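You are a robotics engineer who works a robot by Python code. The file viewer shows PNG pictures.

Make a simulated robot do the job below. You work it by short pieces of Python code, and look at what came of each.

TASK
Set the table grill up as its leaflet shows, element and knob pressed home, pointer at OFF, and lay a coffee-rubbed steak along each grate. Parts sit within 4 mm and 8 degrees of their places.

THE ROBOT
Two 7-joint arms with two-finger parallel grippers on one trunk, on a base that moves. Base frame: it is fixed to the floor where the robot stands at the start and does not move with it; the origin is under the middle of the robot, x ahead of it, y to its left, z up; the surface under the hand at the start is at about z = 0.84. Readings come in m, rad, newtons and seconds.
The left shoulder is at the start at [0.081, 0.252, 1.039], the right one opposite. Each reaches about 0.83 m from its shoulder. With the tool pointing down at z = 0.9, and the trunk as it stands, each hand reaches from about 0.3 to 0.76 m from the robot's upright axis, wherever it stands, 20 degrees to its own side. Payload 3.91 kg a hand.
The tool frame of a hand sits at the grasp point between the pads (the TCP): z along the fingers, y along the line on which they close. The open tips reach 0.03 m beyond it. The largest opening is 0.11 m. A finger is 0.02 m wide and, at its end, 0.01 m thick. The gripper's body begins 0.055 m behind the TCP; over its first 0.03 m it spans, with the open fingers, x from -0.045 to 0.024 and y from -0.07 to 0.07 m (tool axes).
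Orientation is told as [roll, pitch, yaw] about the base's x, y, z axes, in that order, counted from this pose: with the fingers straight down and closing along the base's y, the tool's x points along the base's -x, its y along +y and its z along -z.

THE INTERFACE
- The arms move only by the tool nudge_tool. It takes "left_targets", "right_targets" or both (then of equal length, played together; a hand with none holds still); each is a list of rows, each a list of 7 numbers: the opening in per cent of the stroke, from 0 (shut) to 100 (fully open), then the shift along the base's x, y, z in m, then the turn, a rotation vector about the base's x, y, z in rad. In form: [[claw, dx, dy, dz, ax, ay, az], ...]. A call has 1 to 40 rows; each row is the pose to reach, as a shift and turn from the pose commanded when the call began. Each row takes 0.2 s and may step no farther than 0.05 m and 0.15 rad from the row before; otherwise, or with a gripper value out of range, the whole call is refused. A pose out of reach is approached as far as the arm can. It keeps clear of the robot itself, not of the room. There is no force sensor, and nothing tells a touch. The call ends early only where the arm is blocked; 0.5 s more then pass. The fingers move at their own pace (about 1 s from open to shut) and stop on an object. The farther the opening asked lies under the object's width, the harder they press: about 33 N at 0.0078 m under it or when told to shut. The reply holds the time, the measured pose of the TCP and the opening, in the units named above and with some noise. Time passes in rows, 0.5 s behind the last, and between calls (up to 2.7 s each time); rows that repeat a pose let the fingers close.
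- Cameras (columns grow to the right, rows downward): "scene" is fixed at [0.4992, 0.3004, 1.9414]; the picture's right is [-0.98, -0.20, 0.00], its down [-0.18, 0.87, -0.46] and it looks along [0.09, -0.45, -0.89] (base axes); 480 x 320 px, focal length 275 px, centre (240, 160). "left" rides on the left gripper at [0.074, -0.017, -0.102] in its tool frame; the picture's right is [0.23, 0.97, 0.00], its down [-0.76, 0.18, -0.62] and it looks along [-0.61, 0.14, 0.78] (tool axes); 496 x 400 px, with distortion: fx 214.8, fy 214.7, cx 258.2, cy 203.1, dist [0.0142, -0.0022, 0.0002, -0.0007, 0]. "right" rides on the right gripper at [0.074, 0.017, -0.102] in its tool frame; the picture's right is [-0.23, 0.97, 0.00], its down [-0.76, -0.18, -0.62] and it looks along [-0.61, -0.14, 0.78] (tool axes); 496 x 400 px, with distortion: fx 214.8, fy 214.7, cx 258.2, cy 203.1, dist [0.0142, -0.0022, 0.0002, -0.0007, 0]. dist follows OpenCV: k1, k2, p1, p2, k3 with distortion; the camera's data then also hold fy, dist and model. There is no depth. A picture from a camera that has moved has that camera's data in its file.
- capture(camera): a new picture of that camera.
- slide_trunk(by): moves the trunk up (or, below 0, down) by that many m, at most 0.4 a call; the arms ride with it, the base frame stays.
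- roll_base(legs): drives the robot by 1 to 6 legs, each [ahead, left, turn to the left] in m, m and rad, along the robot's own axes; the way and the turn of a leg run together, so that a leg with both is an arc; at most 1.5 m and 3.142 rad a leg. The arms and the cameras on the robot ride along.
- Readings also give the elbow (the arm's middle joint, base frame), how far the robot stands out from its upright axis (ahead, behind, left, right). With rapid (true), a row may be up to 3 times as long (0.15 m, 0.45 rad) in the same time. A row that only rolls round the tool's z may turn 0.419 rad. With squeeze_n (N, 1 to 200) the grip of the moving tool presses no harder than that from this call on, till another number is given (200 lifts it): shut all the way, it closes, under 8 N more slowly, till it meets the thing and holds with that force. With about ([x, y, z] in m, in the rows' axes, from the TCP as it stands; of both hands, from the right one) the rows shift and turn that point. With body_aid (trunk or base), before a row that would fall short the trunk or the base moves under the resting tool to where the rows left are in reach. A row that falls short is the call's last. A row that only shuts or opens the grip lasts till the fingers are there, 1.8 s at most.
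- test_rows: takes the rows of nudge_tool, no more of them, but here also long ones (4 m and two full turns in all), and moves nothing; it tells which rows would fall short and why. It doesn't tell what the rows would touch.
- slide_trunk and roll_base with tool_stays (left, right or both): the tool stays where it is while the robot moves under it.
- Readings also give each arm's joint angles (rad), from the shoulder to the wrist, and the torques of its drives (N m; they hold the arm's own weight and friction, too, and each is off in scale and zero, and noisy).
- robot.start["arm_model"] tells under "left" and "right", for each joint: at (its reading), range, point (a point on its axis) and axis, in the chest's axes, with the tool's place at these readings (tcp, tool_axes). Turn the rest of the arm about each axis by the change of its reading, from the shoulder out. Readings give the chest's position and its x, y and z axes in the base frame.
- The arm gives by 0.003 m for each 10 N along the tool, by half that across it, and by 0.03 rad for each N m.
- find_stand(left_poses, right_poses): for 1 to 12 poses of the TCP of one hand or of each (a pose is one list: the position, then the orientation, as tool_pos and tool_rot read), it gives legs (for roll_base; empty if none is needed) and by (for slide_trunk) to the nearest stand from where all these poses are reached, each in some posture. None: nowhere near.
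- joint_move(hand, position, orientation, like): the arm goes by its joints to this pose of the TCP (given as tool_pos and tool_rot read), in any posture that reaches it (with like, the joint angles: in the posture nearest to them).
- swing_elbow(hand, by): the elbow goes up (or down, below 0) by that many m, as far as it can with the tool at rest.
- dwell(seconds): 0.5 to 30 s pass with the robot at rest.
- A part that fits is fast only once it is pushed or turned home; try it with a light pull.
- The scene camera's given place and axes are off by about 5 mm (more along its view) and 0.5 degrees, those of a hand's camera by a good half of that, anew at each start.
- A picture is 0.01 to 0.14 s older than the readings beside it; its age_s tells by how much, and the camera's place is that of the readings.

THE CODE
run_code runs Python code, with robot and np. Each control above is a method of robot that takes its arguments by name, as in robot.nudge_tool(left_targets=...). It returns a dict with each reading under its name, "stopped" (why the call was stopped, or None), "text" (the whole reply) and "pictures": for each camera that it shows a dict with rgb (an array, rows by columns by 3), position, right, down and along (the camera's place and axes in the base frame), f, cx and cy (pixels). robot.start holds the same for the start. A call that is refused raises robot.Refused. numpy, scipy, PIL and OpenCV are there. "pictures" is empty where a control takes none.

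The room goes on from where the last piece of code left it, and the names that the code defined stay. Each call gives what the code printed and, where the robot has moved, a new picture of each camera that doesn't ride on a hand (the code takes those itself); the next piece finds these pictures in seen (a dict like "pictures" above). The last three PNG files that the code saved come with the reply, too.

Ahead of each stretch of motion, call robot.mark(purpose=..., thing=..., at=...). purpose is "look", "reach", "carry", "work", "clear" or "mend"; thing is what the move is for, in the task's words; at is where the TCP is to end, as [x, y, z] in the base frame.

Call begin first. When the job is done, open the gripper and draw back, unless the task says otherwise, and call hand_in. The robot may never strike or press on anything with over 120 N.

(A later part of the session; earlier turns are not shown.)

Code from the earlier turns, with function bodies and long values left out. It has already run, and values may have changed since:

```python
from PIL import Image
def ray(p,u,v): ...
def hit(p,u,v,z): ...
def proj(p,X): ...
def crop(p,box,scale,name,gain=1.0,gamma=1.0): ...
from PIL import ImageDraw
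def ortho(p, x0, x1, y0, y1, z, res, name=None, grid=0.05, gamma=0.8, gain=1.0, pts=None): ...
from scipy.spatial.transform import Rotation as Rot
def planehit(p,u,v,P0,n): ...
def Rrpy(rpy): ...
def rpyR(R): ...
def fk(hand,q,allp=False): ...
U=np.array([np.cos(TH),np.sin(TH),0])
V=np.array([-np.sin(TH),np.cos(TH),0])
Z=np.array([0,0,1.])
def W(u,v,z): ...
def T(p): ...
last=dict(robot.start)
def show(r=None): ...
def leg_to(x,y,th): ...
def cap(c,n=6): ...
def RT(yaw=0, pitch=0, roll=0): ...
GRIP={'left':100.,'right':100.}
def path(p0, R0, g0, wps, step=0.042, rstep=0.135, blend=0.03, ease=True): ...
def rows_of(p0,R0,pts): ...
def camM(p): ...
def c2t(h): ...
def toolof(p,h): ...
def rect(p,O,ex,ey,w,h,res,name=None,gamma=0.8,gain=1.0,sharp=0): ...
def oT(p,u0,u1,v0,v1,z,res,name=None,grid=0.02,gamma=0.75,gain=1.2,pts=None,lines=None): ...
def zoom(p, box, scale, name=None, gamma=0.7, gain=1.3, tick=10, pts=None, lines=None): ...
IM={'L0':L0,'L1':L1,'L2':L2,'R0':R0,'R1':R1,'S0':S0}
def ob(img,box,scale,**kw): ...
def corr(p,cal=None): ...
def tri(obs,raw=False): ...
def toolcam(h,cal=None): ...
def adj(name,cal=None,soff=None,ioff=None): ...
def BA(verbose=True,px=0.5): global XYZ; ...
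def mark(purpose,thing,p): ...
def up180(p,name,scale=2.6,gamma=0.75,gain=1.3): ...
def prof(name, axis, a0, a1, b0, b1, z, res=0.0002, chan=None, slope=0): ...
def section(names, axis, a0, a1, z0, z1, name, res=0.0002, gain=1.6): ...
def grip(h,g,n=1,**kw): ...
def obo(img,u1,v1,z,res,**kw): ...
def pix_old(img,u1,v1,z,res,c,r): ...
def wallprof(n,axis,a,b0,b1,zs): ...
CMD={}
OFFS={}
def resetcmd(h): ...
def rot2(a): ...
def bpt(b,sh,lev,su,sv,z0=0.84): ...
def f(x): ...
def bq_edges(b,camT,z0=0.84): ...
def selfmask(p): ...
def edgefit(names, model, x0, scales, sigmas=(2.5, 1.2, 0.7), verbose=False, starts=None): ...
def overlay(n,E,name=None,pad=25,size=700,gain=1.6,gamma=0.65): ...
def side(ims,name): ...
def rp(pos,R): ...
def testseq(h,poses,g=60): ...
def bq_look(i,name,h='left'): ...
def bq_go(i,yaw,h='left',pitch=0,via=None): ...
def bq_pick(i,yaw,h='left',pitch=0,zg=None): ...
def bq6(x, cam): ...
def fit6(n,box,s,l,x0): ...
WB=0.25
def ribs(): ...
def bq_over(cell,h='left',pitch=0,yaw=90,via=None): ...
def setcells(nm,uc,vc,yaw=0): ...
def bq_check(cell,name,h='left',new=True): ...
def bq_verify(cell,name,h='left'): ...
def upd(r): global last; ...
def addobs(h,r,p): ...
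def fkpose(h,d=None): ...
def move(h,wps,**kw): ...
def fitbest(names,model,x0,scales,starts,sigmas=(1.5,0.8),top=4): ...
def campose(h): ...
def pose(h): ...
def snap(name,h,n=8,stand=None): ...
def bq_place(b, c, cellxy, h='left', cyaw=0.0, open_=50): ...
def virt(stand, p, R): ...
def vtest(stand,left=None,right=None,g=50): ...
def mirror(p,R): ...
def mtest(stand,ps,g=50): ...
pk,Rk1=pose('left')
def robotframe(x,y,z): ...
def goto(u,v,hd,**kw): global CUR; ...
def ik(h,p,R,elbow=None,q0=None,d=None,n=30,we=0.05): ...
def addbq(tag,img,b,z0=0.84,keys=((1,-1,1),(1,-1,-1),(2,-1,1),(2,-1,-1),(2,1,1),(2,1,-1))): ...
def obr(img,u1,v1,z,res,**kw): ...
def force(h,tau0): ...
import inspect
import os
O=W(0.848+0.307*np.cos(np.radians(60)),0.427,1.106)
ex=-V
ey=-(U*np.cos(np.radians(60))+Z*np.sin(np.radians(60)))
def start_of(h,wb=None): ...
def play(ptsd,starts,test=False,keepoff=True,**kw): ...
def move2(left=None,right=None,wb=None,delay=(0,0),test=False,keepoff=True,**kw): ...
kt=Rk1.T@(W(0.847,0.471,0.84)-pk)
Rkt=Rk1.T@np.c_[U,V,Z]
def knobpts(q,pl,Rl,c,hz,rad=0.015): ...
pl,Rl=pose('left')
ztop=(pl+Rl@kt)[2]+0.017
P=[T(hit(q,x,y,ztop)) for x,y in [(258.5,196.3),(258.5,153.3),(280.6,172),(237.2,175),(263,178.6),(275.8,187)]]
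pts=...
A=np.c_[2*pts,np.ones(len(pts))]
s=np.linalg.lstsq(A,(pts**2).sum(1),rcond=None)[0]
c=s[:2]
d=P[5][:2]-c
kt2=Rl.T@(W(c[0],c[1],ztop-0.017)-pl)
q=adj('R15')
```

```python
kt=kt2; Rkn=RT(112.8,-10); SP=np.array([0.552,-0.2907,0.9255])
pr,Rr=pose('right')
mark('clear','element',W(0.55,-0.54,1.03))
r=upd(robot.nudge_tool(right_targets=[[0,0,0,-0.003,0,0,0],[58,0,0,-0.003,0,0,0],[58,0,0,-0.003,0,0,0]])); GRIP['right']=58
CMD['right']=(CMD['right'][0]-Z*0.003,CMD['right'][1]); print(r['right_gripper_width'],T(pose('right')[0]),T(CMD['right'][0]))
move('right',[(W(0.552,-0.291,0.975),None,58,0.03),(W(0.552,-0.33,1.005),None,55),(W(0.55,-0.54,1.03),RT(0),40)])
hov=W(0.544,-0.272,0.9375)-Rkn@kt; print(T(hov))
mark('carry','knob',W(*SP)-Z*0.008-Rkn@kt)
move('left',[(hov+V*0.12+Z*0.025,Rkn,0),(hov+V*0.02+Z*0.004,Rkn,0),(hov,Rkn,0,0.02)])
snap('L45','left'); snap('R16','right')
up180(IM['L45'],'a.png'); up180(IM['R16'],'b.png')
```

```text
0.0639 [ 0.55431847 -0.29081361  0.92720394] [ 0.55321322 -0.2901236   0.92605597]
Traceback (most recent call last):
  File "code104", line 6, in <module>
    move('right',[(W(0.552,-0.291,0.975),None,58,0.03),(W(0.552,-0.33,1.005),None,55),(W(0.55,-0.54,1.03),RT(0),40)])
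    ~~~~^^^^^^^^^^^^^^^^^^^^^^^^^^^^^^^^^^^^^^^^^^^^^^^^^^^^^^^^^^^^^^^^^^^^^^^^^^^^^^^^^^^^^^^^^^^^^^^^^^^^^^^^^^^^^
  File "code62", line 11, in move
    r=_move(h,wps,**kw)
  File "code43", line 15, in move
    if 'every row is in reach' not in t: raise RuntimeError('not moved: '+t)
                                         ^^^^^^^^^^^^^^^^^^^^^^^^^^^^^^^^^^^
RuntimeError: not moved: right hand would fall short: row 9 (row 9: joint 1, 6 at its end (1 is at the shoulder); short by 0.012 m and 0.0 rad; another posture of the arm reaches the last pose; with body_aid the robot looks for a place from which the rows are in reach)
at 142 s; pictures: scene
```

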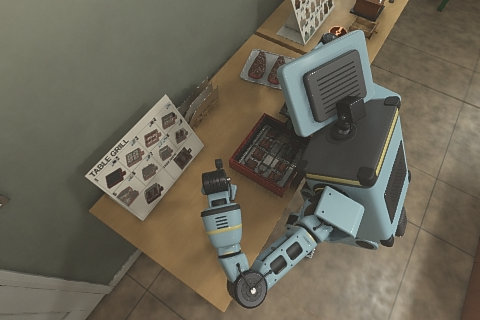

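```python
for e in [(0.57,-0.53,1.0),(0.59,-0.53,1.01),(0.61,-0.53,1.01),(0.63,-0.53,1.02)]:
    print(e); move('right',[(W(0.553,-0.291,0.972),None,58,0.03),(W(0.57,-0.33,0.995),None,55),(W(*e),RT(0),40)],test=True)
hov=W(0.544,-0.272,0.9375)-Rkn@kt; print(T(hov))
```

```text
(0.57, -0.53, 1.0)
9 rows: every row is in reach
(0.59, -0.53, 1.01)
9 rows: every row is in reach
(0.61, -0.53, 1.01)
9 rows: every row is in reach
(0.63, -0.53, 1.02)
9 rows: every row is in reach
[ 0.54399569 -0.26791177  0.9725791 ]
at 142 s; pictures: scene
```

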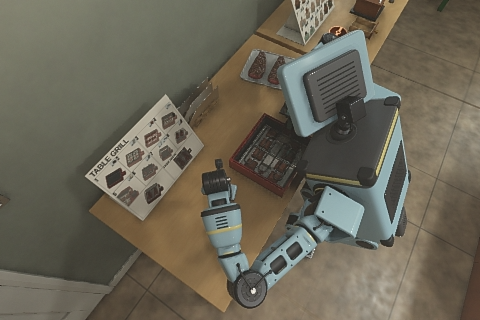

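```python
mark('clear','element',W(0.585,-0.54,1.005))
move('right',[(W(0.553,-0.291,0.972),None,58,0.03),(W(0.57,-0.33,0.995),None,55),(W(0.585,-0.54,1.005),RT(0),40)])
mark('carry','knob',W(*SP)-Z*0.008-Rkn@kt)
move('left',[(hov+V*0.12+Z*0.025+U*0.01,Rkn,0),(hov+V*0.02+Z*0.004,Rkn,0),(hov,Rkn,0,0.02)])
snap('L45','left'); snap('R16','right')
up180(IM['L45'],'a.png'); up180(IM['R16'],'b.png')
```

```text
right 9 rows t 144.2 T [ 0.5856 -0.5414  1.0051] err mm [ 0.6 -1.4  0.1] off [ 0.9 -1.5  0.8] roterr [0.35 0.01 0.07] w 0.0437 elbowT [ 0.372 -0.73   1.074] 
   q [2.246, 1.546, -1.194, 2.222, -1.255, 1.944, -2.321] tau [6.39, -2.2, 6.16, -1.19, 0.07, 0.01, 0.04]
   fk-cmd [ 0.8 -2.3 -0. ] read-cmd [ 1.1 -1.7  0.5]
left 13 rows t 147.1 T [ 0.5446 -0.2674  0.9729] err mm [0.6 0.5 0.3] off [0.7 0.5 0.5] roterr [ 0.07  0.02 -0.22] w 0.0292 elbowT [0.585 0.066 1.155] 
   q [2.426, -0.093, -1.471, 1.815, -1.384, 1.433, 0.668] tau [13.37, 3.85, 8.22, -2.15, -0.16, -0.22, -0.02]
   fk-cmd [ 0.9 -0.2  1.2] read-cmd [0.8 0.7 0.7]
at 147 s; pictures: scene, a.png, b.png
```

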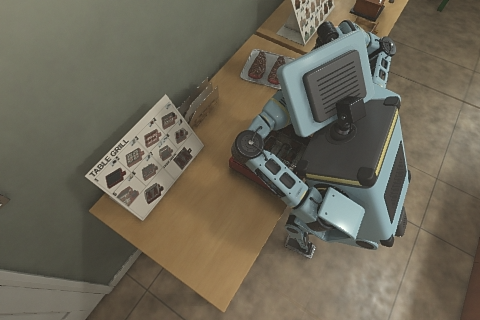

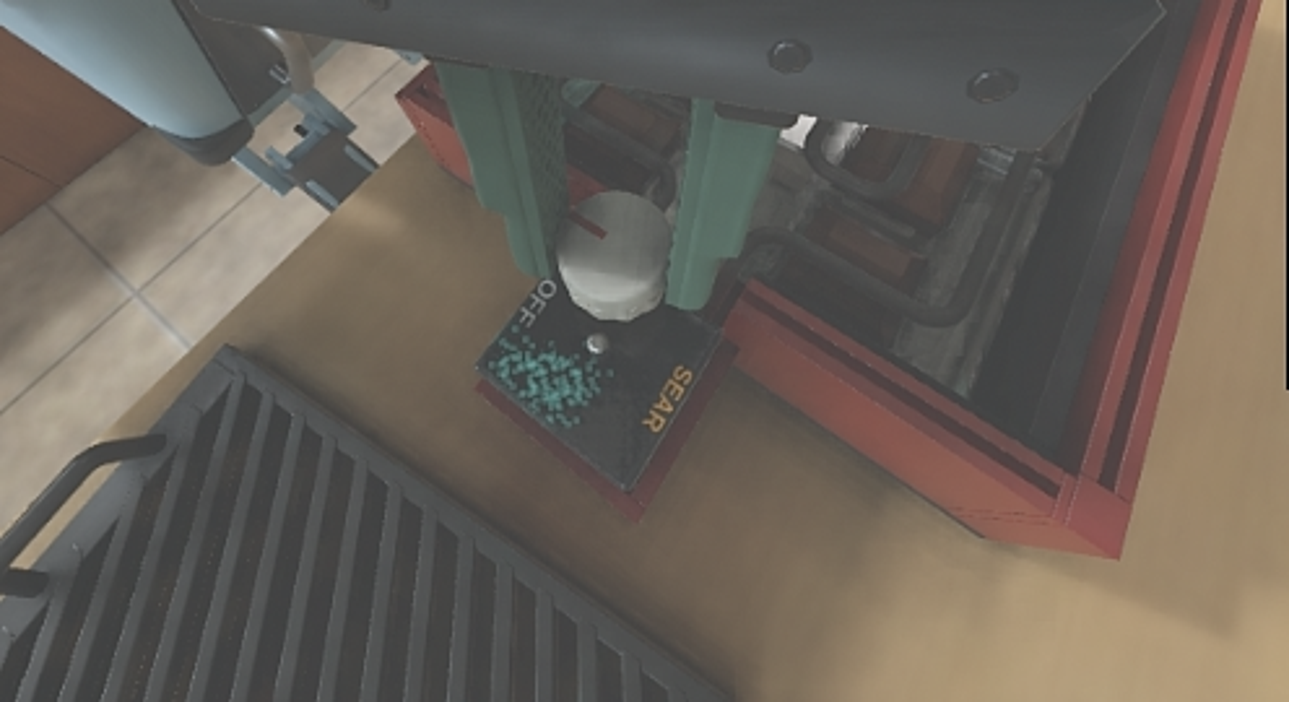

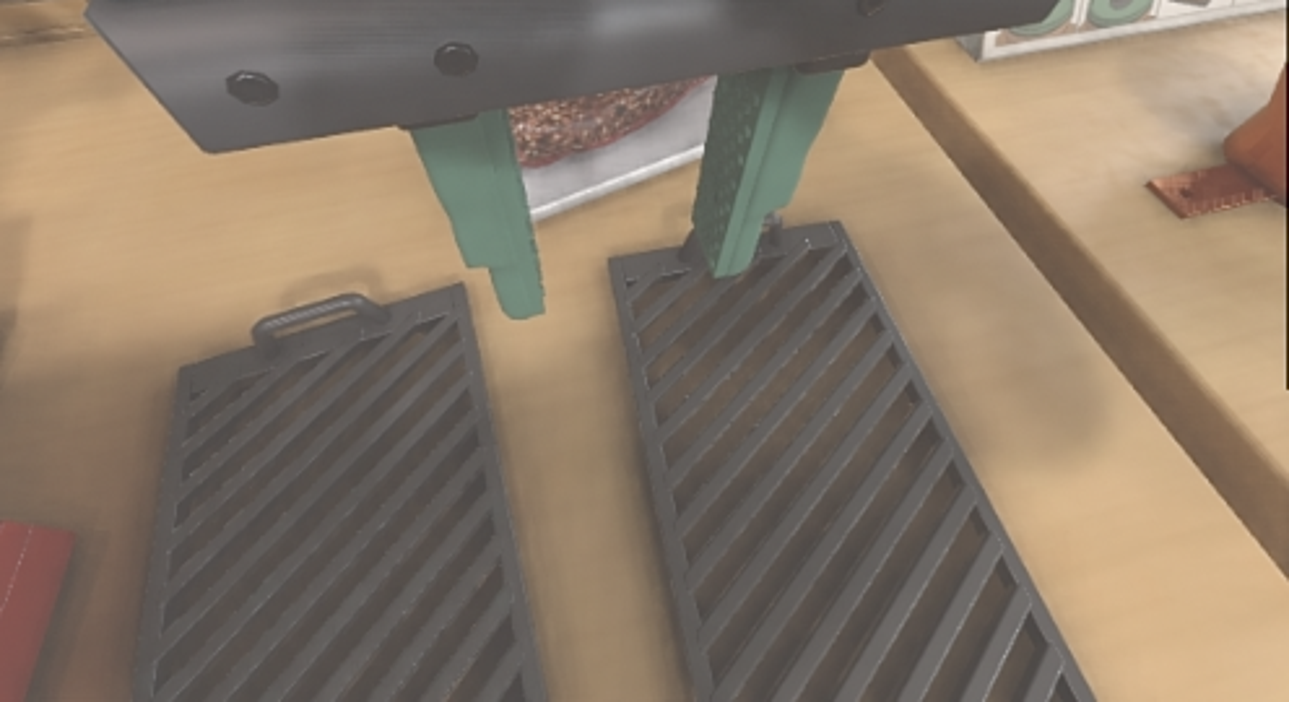

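```python
q=adj('L45'); pl,Rl=pose('left')
zoom(q,(240,115,295,205),12,None,gain=1.6,tick=5,lines=[knobpts(q,pl,Rl,kt,0.017),knobpts(q,pl,Rl,kt,0.0)],pts=[SP]).rotate(180).save('a.png')
zoom(q,(205,70,320,175),9,None,gain=2.0,tick=5).rotate(180).save('b.png')
```

```text
at 147 s; pictures: a.png, b.png
```

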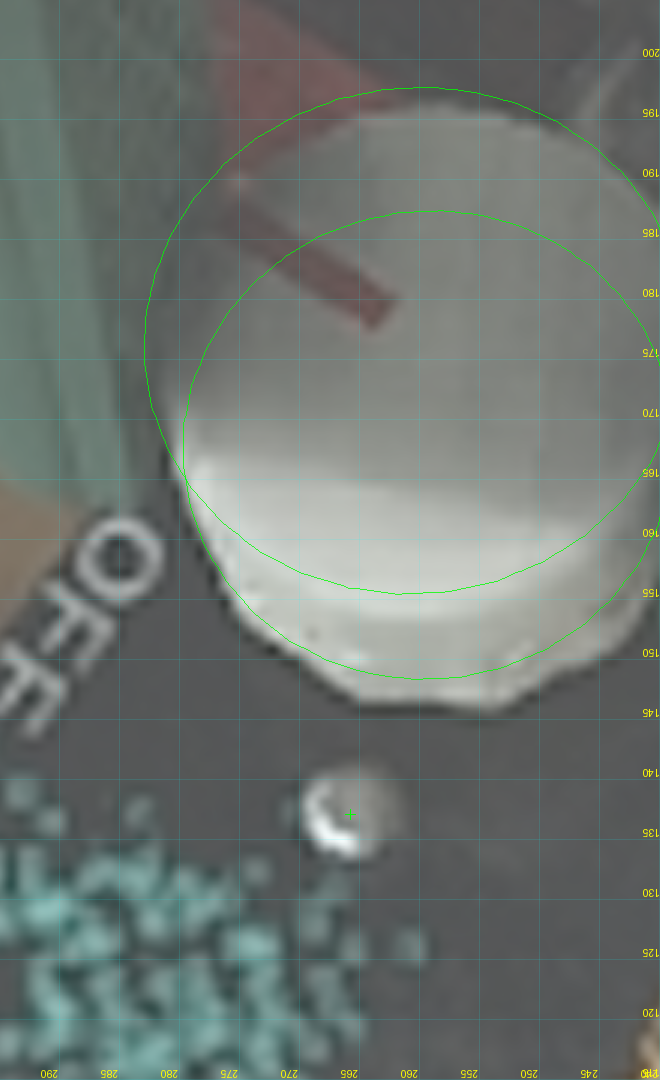

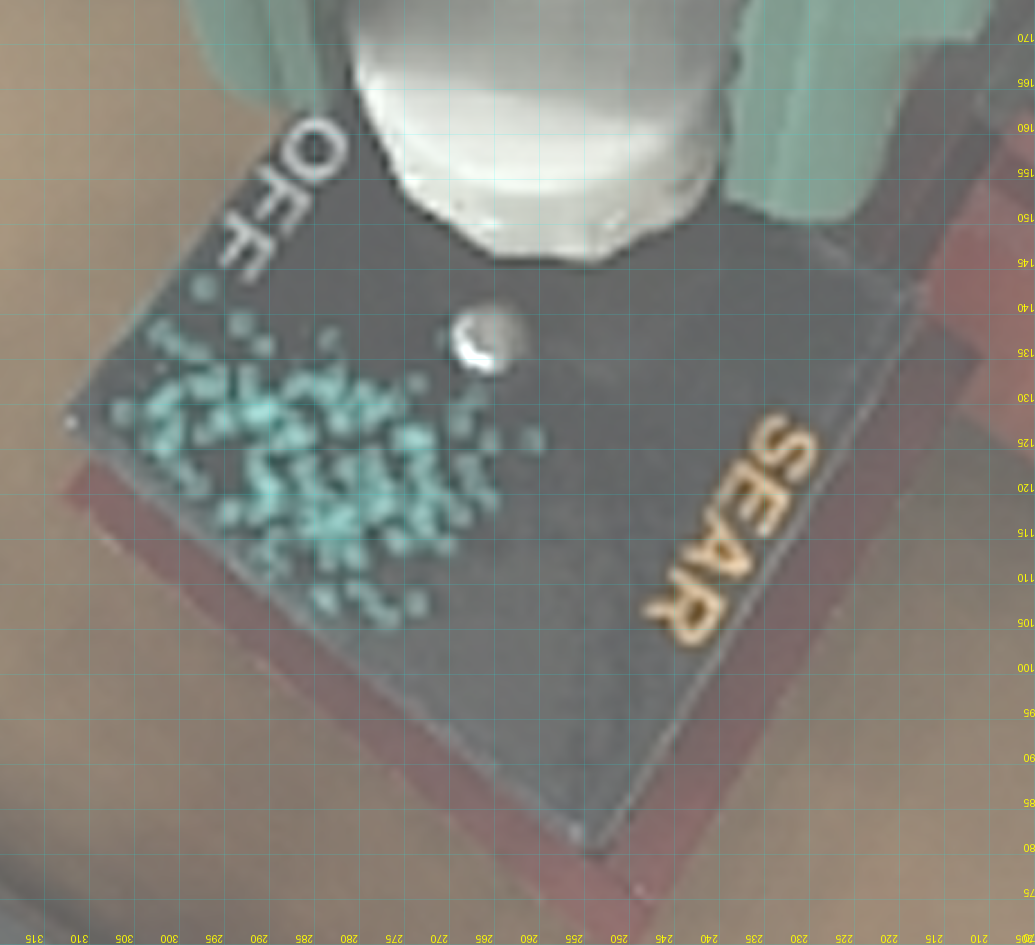

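```python
ztop=(pl+Rl@kt)[2]+0.017; print(ztop)
pts=np.array([T(hit(q,x,y,ztop))[:2] for x,y in [(258.5,196.3),(268,194),(247,193.5),(240,186.5),(237.2,175),(241,164.5),(249,156.5),(259,153.3),(270,156),(277.5,163.5)]])
A=np.c_[2*pts,np.ones(len(pts))]; s=np.linalg.lstsq(A,(pts**2).sum(1),rcond=None)[0]; c=s[:2]; print('centre',c,'r',np.sqrt(s[2]+c@c),'model',T(pl+Rl@kt))
kt3=Rl.T@(W(c[0],c[1],ztop-0.017)-pl); print(kt3)
X,res=tri({'L45':(265.6,137.3),'R15':(255.3,193.6)}); print(T(X),res)
sp=T(hit(q,265.6,137.3,0.925)); print(sp)
for nm,(x,y) in {'NR':(312,128),'FR':(254.5,80.5),'FL':(218,142)}.items(): print(nm,T(hit(q,x,y,0.9175)))
d=T(hit(q,275.8,187,ztop))-T(hit(q,263,178.6,ztop)); print('pointer',np.degrees(np.arctan2(d[1],d[0])))
dl=sp[:2]-c; print('delta',dl)
tauL=np.array(last['left_joint torques'])
```

```text
0.954798370860378
centre [ 0.54581157 -0.27195425] r 0.014838789830851387 model [ 0.54460814 -0.27144617  0.93779837]
[-0.00146091  0.00066426  0.03536152]
[ 0.55266455 -0.29082917  0.92515941] [0.1, 0.2]
[ 0.55193344 -0.29047126  0.925     ]
NR [ 0.52565254 -0.31539687  0.9175    ]
FR [ 0.57933485 -0.31556047  0.9175    ]
FL [ 0.57867292 -0.26531323  0.9175    ]
pointer 179.95885582090173
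delta [ 0.00612187 -0.01851702]
at 147 s; pictures: none, as the robot has not moved
```

```python
kt=kt3; pl,Rl=pose('left'); zb=(pl+Rl@kt)[2]
p1=pl+U*0.0061-V*0.0185
move2(left=[(p1+Z*(0.9315-zb),None,0,0.014),(p1+Z*(0.9205-zb),None,0,0.005)],wb=1.0,keepoff=False)
print(force('left',tauL)); pl,Rl=pose('left'); print('knob bottom',T(pl+Rl@kt))
snap('L46','left'); q=adj('L46')
zoom(q,(205,100,320,205),9,None,gain=1.8,tick=5,lines=[knobpts(q,pl,Rl,kt,0.017)]).rotate(180).save('a.png')
```

```text
left 5 rows t 148.6 T [ 0.5509 -0.287   0.9558] err mm [ 0.2 -1.1  0.2] off [ 0.9 -0.6  0.7] roterr [ 0.05 -0.01  0.47] w 0.0292 elbowT [0.587 0.048 1.139] 
   q [2.402, -0.148, -1.506, 1.749, -1.417, 1.412, 0.66] tau [14.32, 2.74, 7.78, -1.96, -0.15, -0.25, 0.06]
(array([-1.5, -2.4,  0.1]), array([ 0.47, -0.33,  0.17]))
knob bottom [ 0.55215623 -0.29153511  0.9207271 ]
at 149 s; pictures: scene, a.png
```

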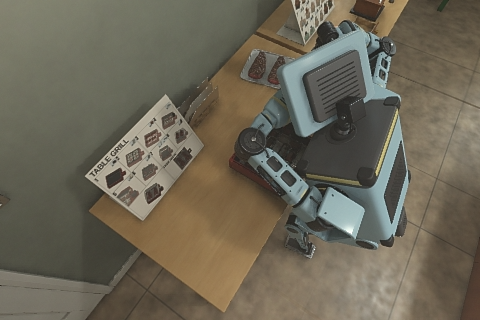

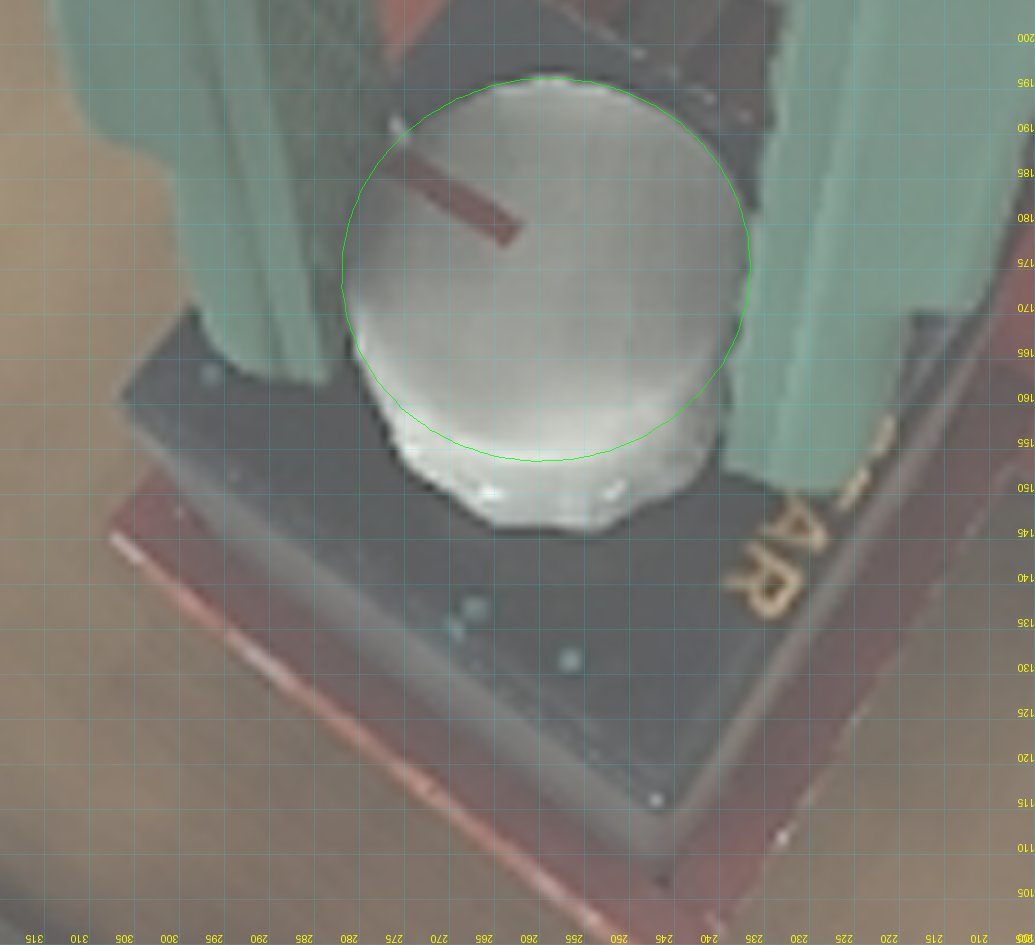

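```python
tauL=np.array(last['left_joint torques']); pl,Rl=pose('left')
mark('work','knob (press home)',pl-Z*0.0035)
move2(left=[(pl-Z*0.0125,None,0,0.004)],wb=1.0,keepoff=False)
print(force('left',tauL)); pl,Rl=pose('left'); print('knob bottom',T(pl+Rl@kt))
snap('L47','left'); q=adj('L47')
zoom(q,(205,100,320,205),9,None,gain=1.8,tick=5,lines=[knobpts(q,pl,Rl,kt,0.017)]).rotate(180).save('a.png')
```

```text
left 4 rows t 149.6 T [ 0.5506 -0.2865  0.9547] err mm [-0.3  0.5 11.4] off [ 0.5 -0.1 12.1] roterr [-0.62 -0.42  0.14] w 0.0294 elbowT [0.585 0.049 1.143] 
   q [2.398, -0.143, -1.508, 1.759, -1.431, 1.403, 0.668] tau [6.55, 0.03, -0.18, 0.51, 0.63, 0.18, -0.1]
(array([ -0.2,   0.7, -25.4]), array([-0.38,  0.35, -0.26]))
knob bottom [ 0.55208525 -0.29139315  0.9196802 ]
at 150 s; pictures: scene, a.png
```

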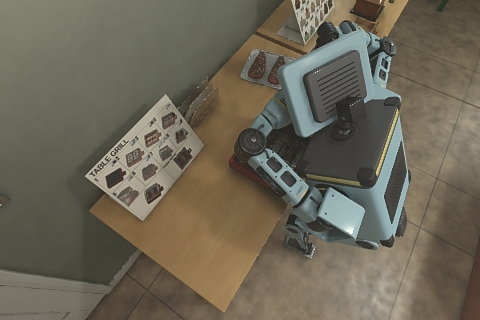

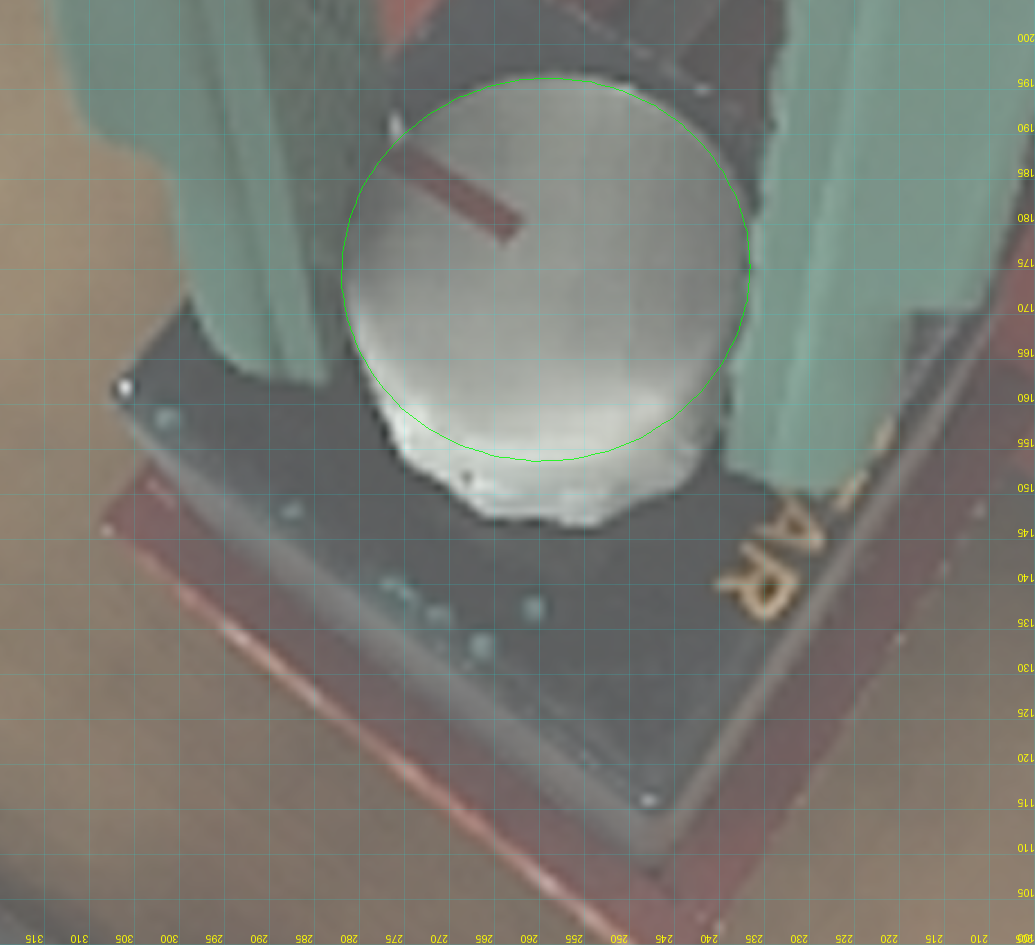

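```python
pl,Rl=pose('left'); z0=pl[2]
mark('work','knob (light pull to try that it is home)',pl+Z*0.001)
r=upd(robot.nudge_tool(left_targets=[[0,0,0,0.008,0,0,0],[0,0,0,0.013,0,0,0],[0,0,0,0.015,0,0,0]]))
CMD['left']=(CMD['left'][0]+Z*0.015,CMD['left'][1])
pl,Rl=pose('left'); print(np.round(T(pl),4),np.round(T(CMD['left'][0]),4),force('left',tauL),r['left_gripper_width'],r['stopped'],'rose',pl[2]-z0)
snap('L48','left')
side([zoom(IM[n],(215,100,315,205),7,None,gain=1.8,tick=5).rotate(180) for n in ('L47','L48')],'a.png')
```

```text
[ 0.5503 -0.2868  0.9581] [ 0.5501 -0.2864  0.9576] (array([1.2, 1.4, 1.9]), array([ 0.02,  0.36, -0.11])) 0.0293 None rose 0.0033961133444464497
at 151 s; pictures: scene, a.png
```

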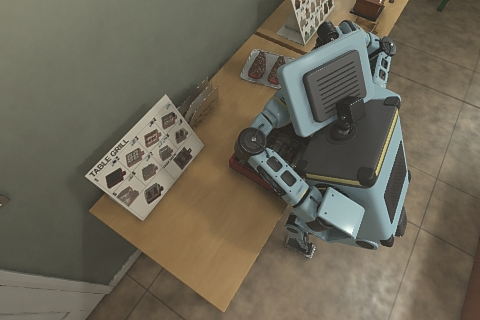

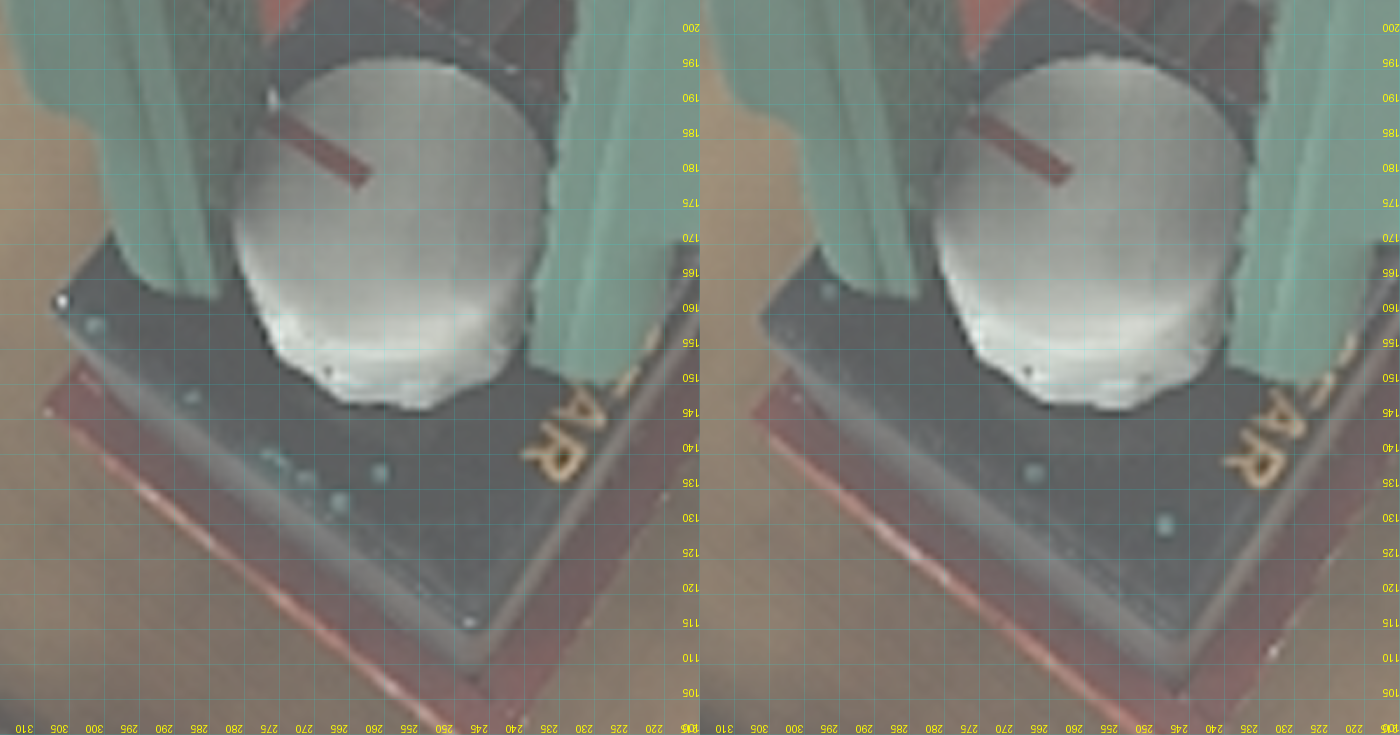

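```python
side([zoom(IM['R15'],(195,130,305,230),7,None,gain=2.0,tick=5),zoom(IM['L45'],(210,72,320,172),7,None,gain=2.0,tick=5)],'a.png')
for n in ('L45','L46','L47','L48','R15'):
    oT(adj(n),0.515,0.59,-0.33,-0.255,0.9175,0.00016,None)
side([oT(adj(n),0.515,0.59,-0.33,-0.255,0.9175,0.00016,None,grid=0.01,gain=1.9) for n in ('R15','L45','L47')],'b.png')
side([zoom(IM[n],(215,100,315,215),6,None,gain=1.4,tick=10).rotate(180) for n in ('L40','L41')],'c.png')
```

```text
at 151 s; pictures: a.png, b.png, c.png
```

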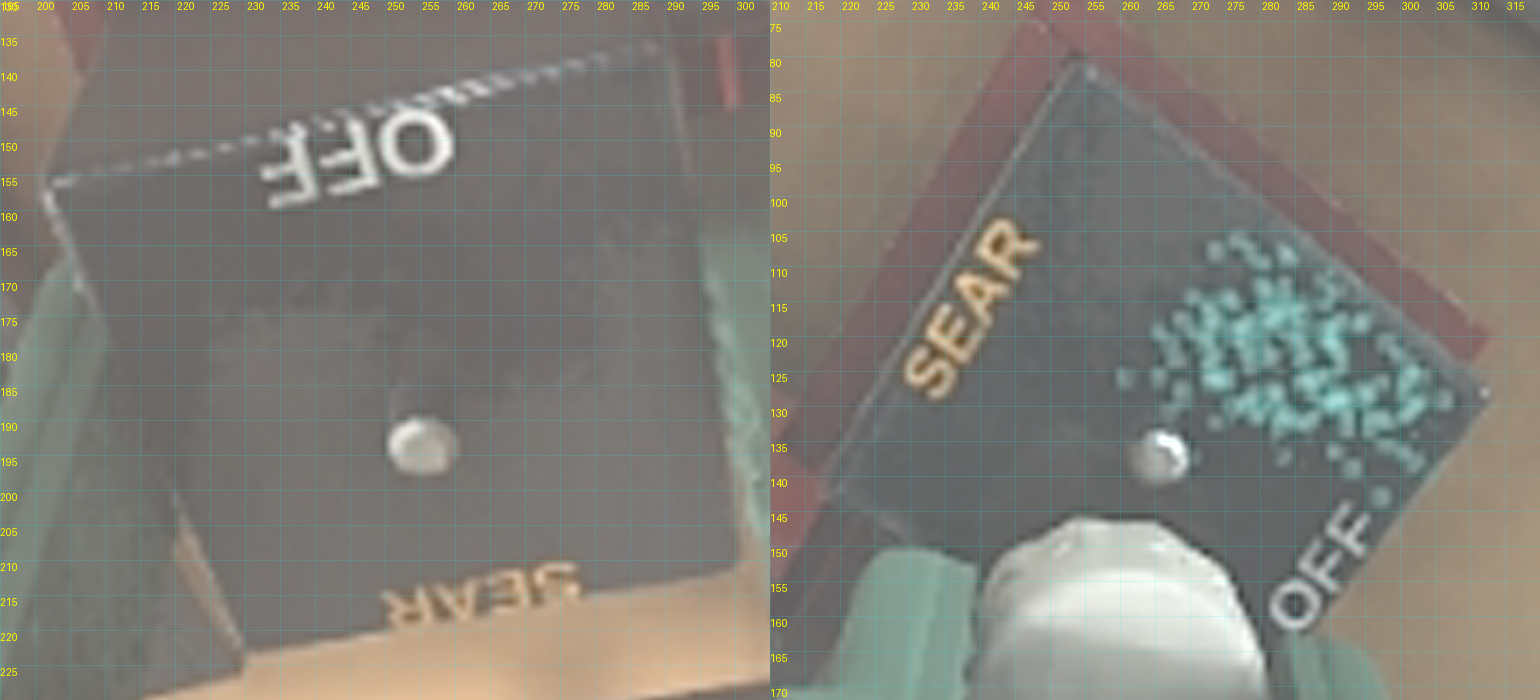

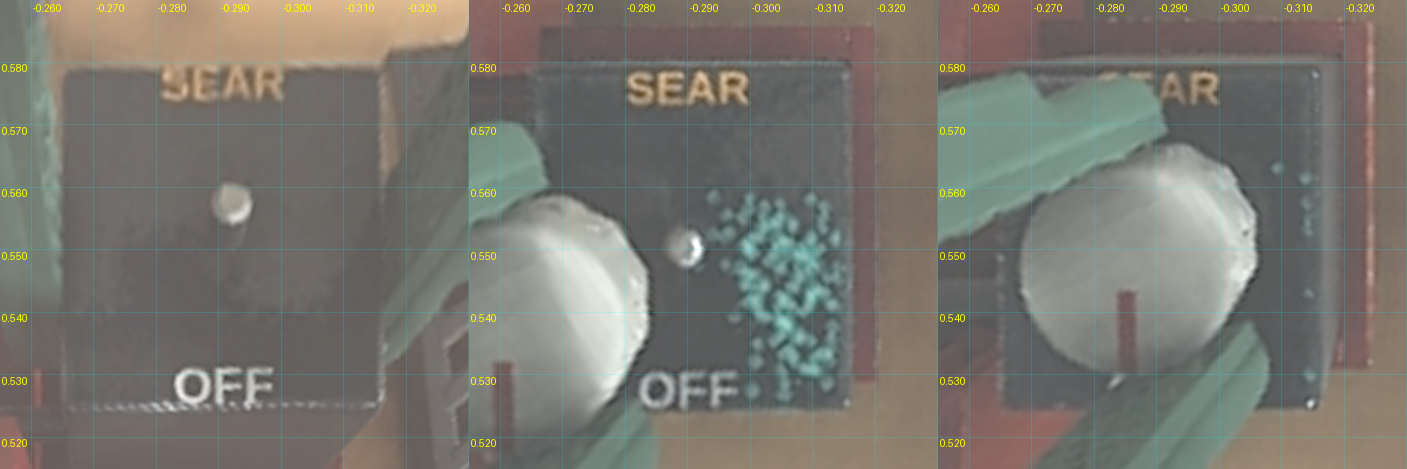

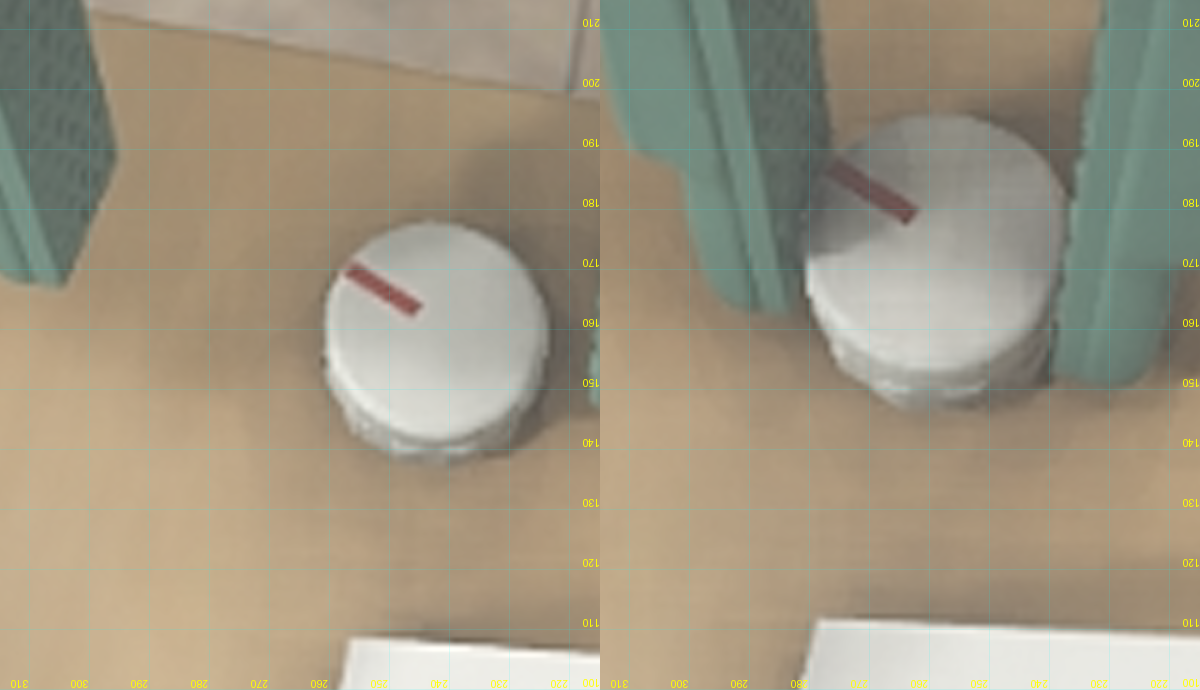

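```python
pl,Rl=pose('left')
p1=pl+V*0.0009
mark('work','knob (press home)',p1-Z*0.006)
move2(left=[(p1-Z*0.002,None,0,0.004),(p1-Z*0.0225,None,0,0.006)],wb=1.0,keepoff=False)
print(force('left',tauL)); pl,Rl=pose('left'); print('knob bottom (no slip)',T(pl+Rl@kt))
snap('L49','left')
side([zoom(IM[n],(215,100,315,205),7,None,gain=1.8,tick=5).rotate(180) for n in ('L47','L49')],'a.png')
```

```text
left 5 rows t 151.9 T [ 0.5504 -0.2861  0.9513] err mm [ 0.1 -0.2 15.7] off [ 0.4 -0.6 16.1] roterr [-0.85 -0.28  0.17] w 0.0294 elbowT [0.585 0.053 1.137] 
   q [2.388, -0.14, -1.513, 1.766, -1.44, 1.396, 0.67] tau [4.88, -0.17, -3.47, 0.19, 0.51, 0.79, -0.04]
(array([  2.1,  -0.4, -33. ]), array([ 0.1 ,  0.41, -0.17]))
knob bottom (no slip) [ 0.5518848  -0.29117516  0.91625198]
at 152 s; pictures: scene, a.png
```

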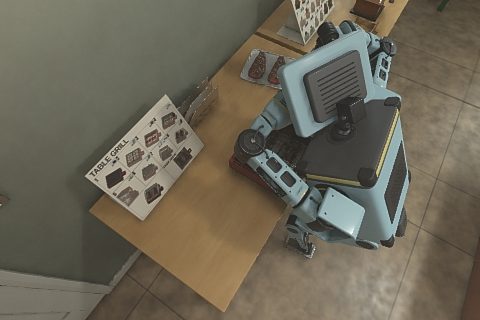

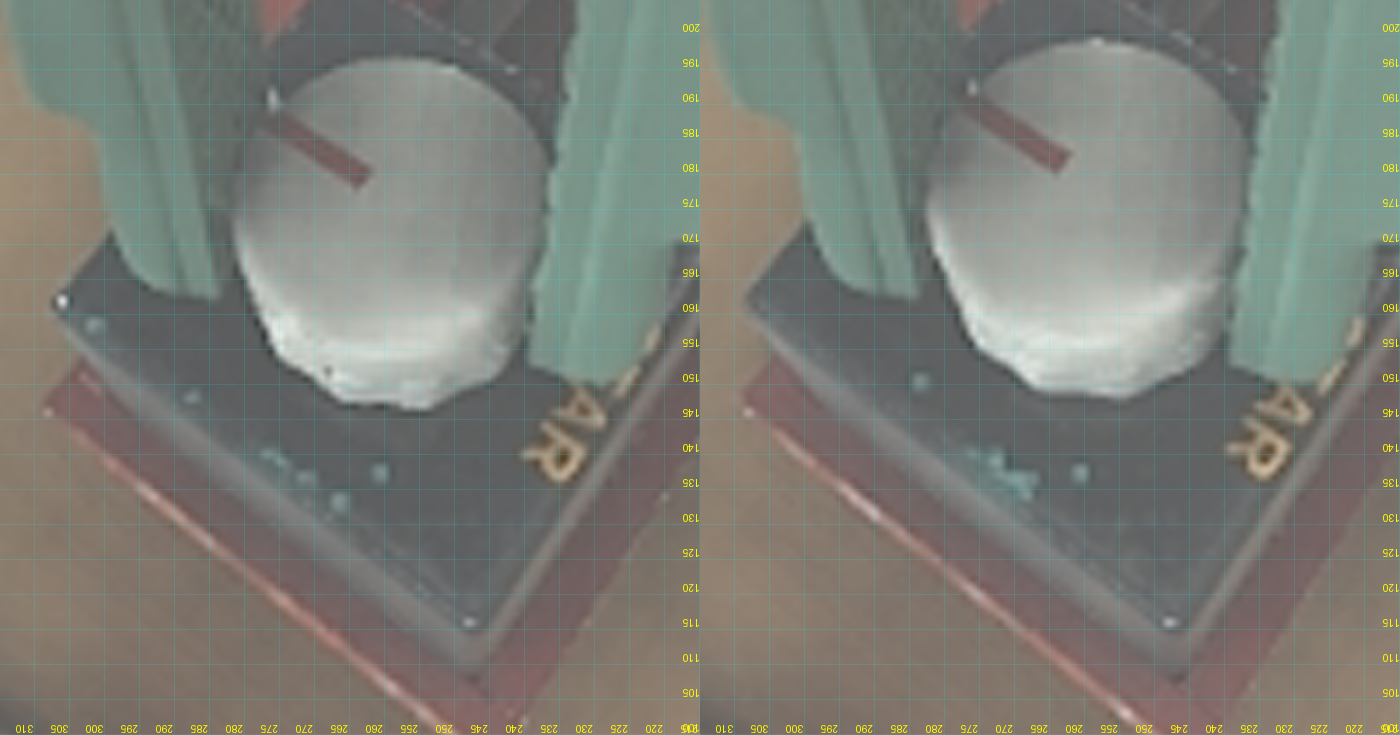

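```python
side([oT(adj(n),0.515,0.59,-0.33,-0.255,0.9175,0.00016,None,grid=0.01,gain=1.7) for n in ('L46','L47','L49')],'a.png')
side([oT(adj(n),0.525,0.58,-0.318,-0.263,0.9375,0.00012,None,grid=0.01,gain=1.7) for n in ('L46','L47','L49')],'b.png')
for n in ('L40','L41','L46','L47','L48','L49'): print(n,np.round(T(adj(n)['position']),4))
side([zoom(IM['L40'],(215,130,275,190),12,None,gain=1.4,tick=5),zoom(IM['L41'],(230,140,290,200),12,None,gain=1.4,tick=5)],'c.png')
```

```text
L40 [0.8525 0.4159 1.0281]
L41 [0.8652 0.4204 0.9895]
L46 [ 0.5881 -0.3318  1.0701]
L47 [ 0.5871 -0.33    1.0697]
L48 [ 0.5873 -0.3315  1.0725]
L49 [ 0.5871 -0.329   1.0665]
at 152 s; pictures: a.png, b.png, c.png
```

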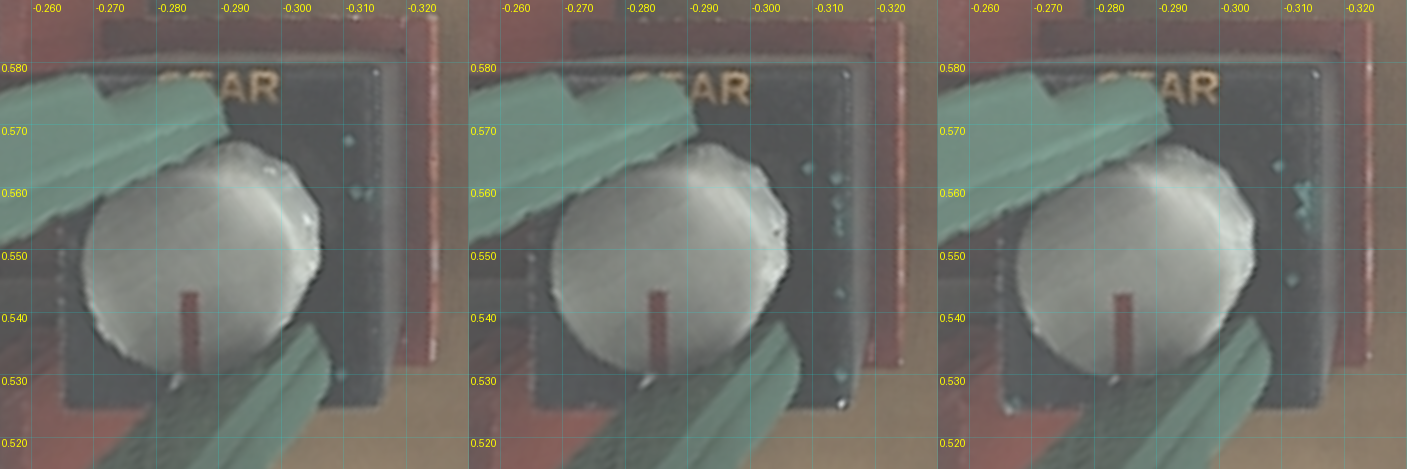

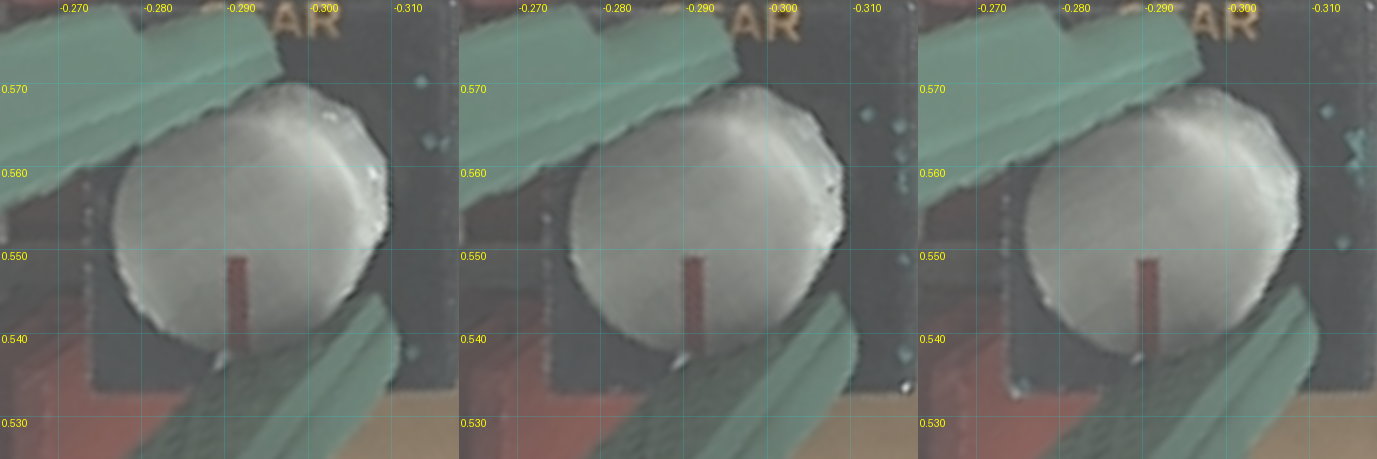

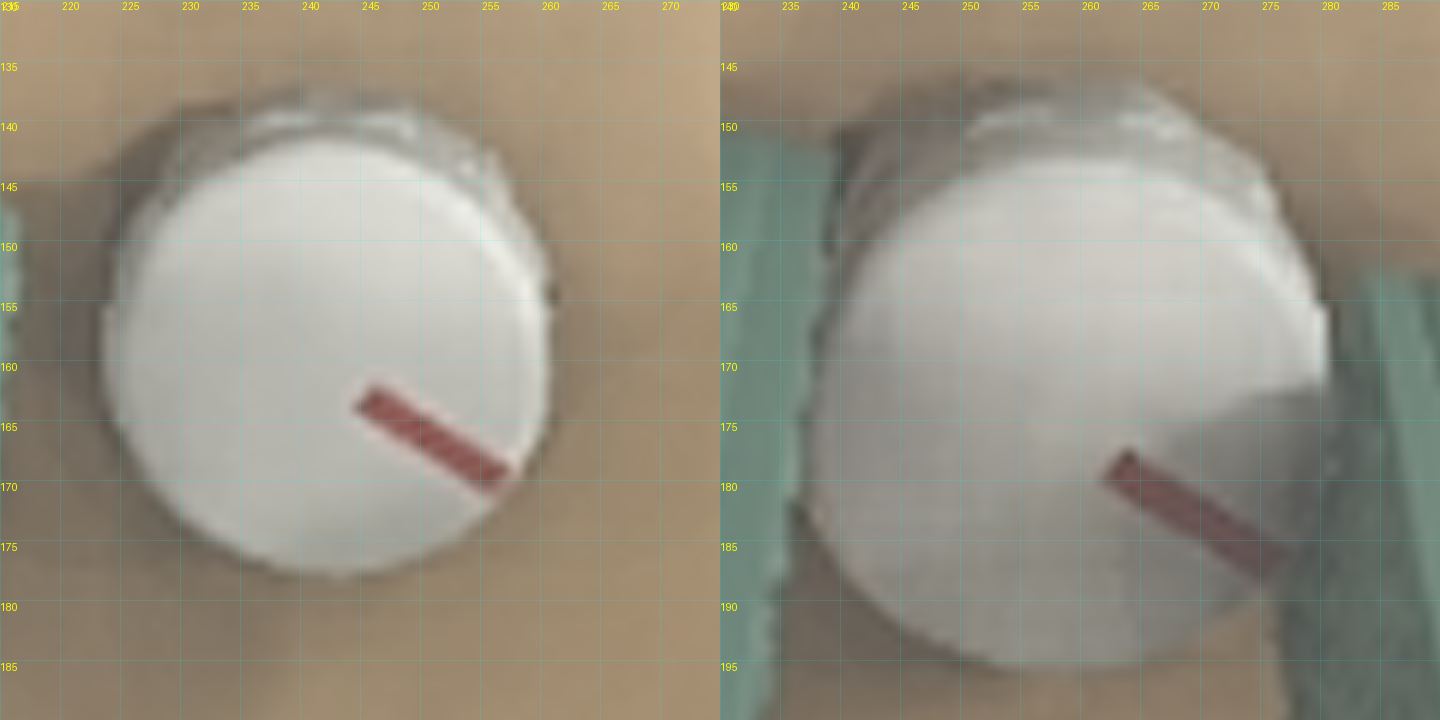

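```python
ims=[]; nm=[]
for n in IM:
    if not n.startswith('L') or int(n[1:])>41: continue
    q=adj(n); X=W(0.8465,0.472,0.85); uv=proj(q,X); d=(X-q['position']); dep=d@q['along']
    if dep>0.05 and 15<uv[0]<480 and 15<uv[1]<300 and np.linalg.norm(d)<0.7:
        s=0.03*214/dep; a=np.linspace(0,2*np.pi,25)
        im=zoom(q,(uv[0]-s,uv[1]-s,uv[0]+s,uv[1]+s),160/s,None,tick=0,lines=[[(0.8465+0.015*np.cos(x),0.472+0.015*np.sin(x),z) for x in a] for z in (0.84,0.857)]).rotate(180).resize((320,320))
        ImageDraw.Draw(im).text((3,3),n+' %.2f el %.0f'%(np.linalg.norm(d),np.degrees(np.arcsin(-d[2]/np.linalg.norm(d)))),fill=(255,255,0)); ims.append(im); nm.append(n)
print(nm)
M=Image.new('RGB',(1280,320*((len(ims)+3)//4)))
for i,im in enumerate(ims): M.paste(im,(320*(i%4),320*(i//4)))
M.save('a.png')
O=W(0.848+0.307*np.cos(np.radians(60)),0.427,1.106)
rect(adj('L2'),O+ey*0.12,ex,ey,0.105,0.095,0.00012,'b.png',gain=1.3)
```

```text
['L19', 'L24', 'L30', 'L40', 'L41']
at 152 s; pictures: a.png, b.png
```

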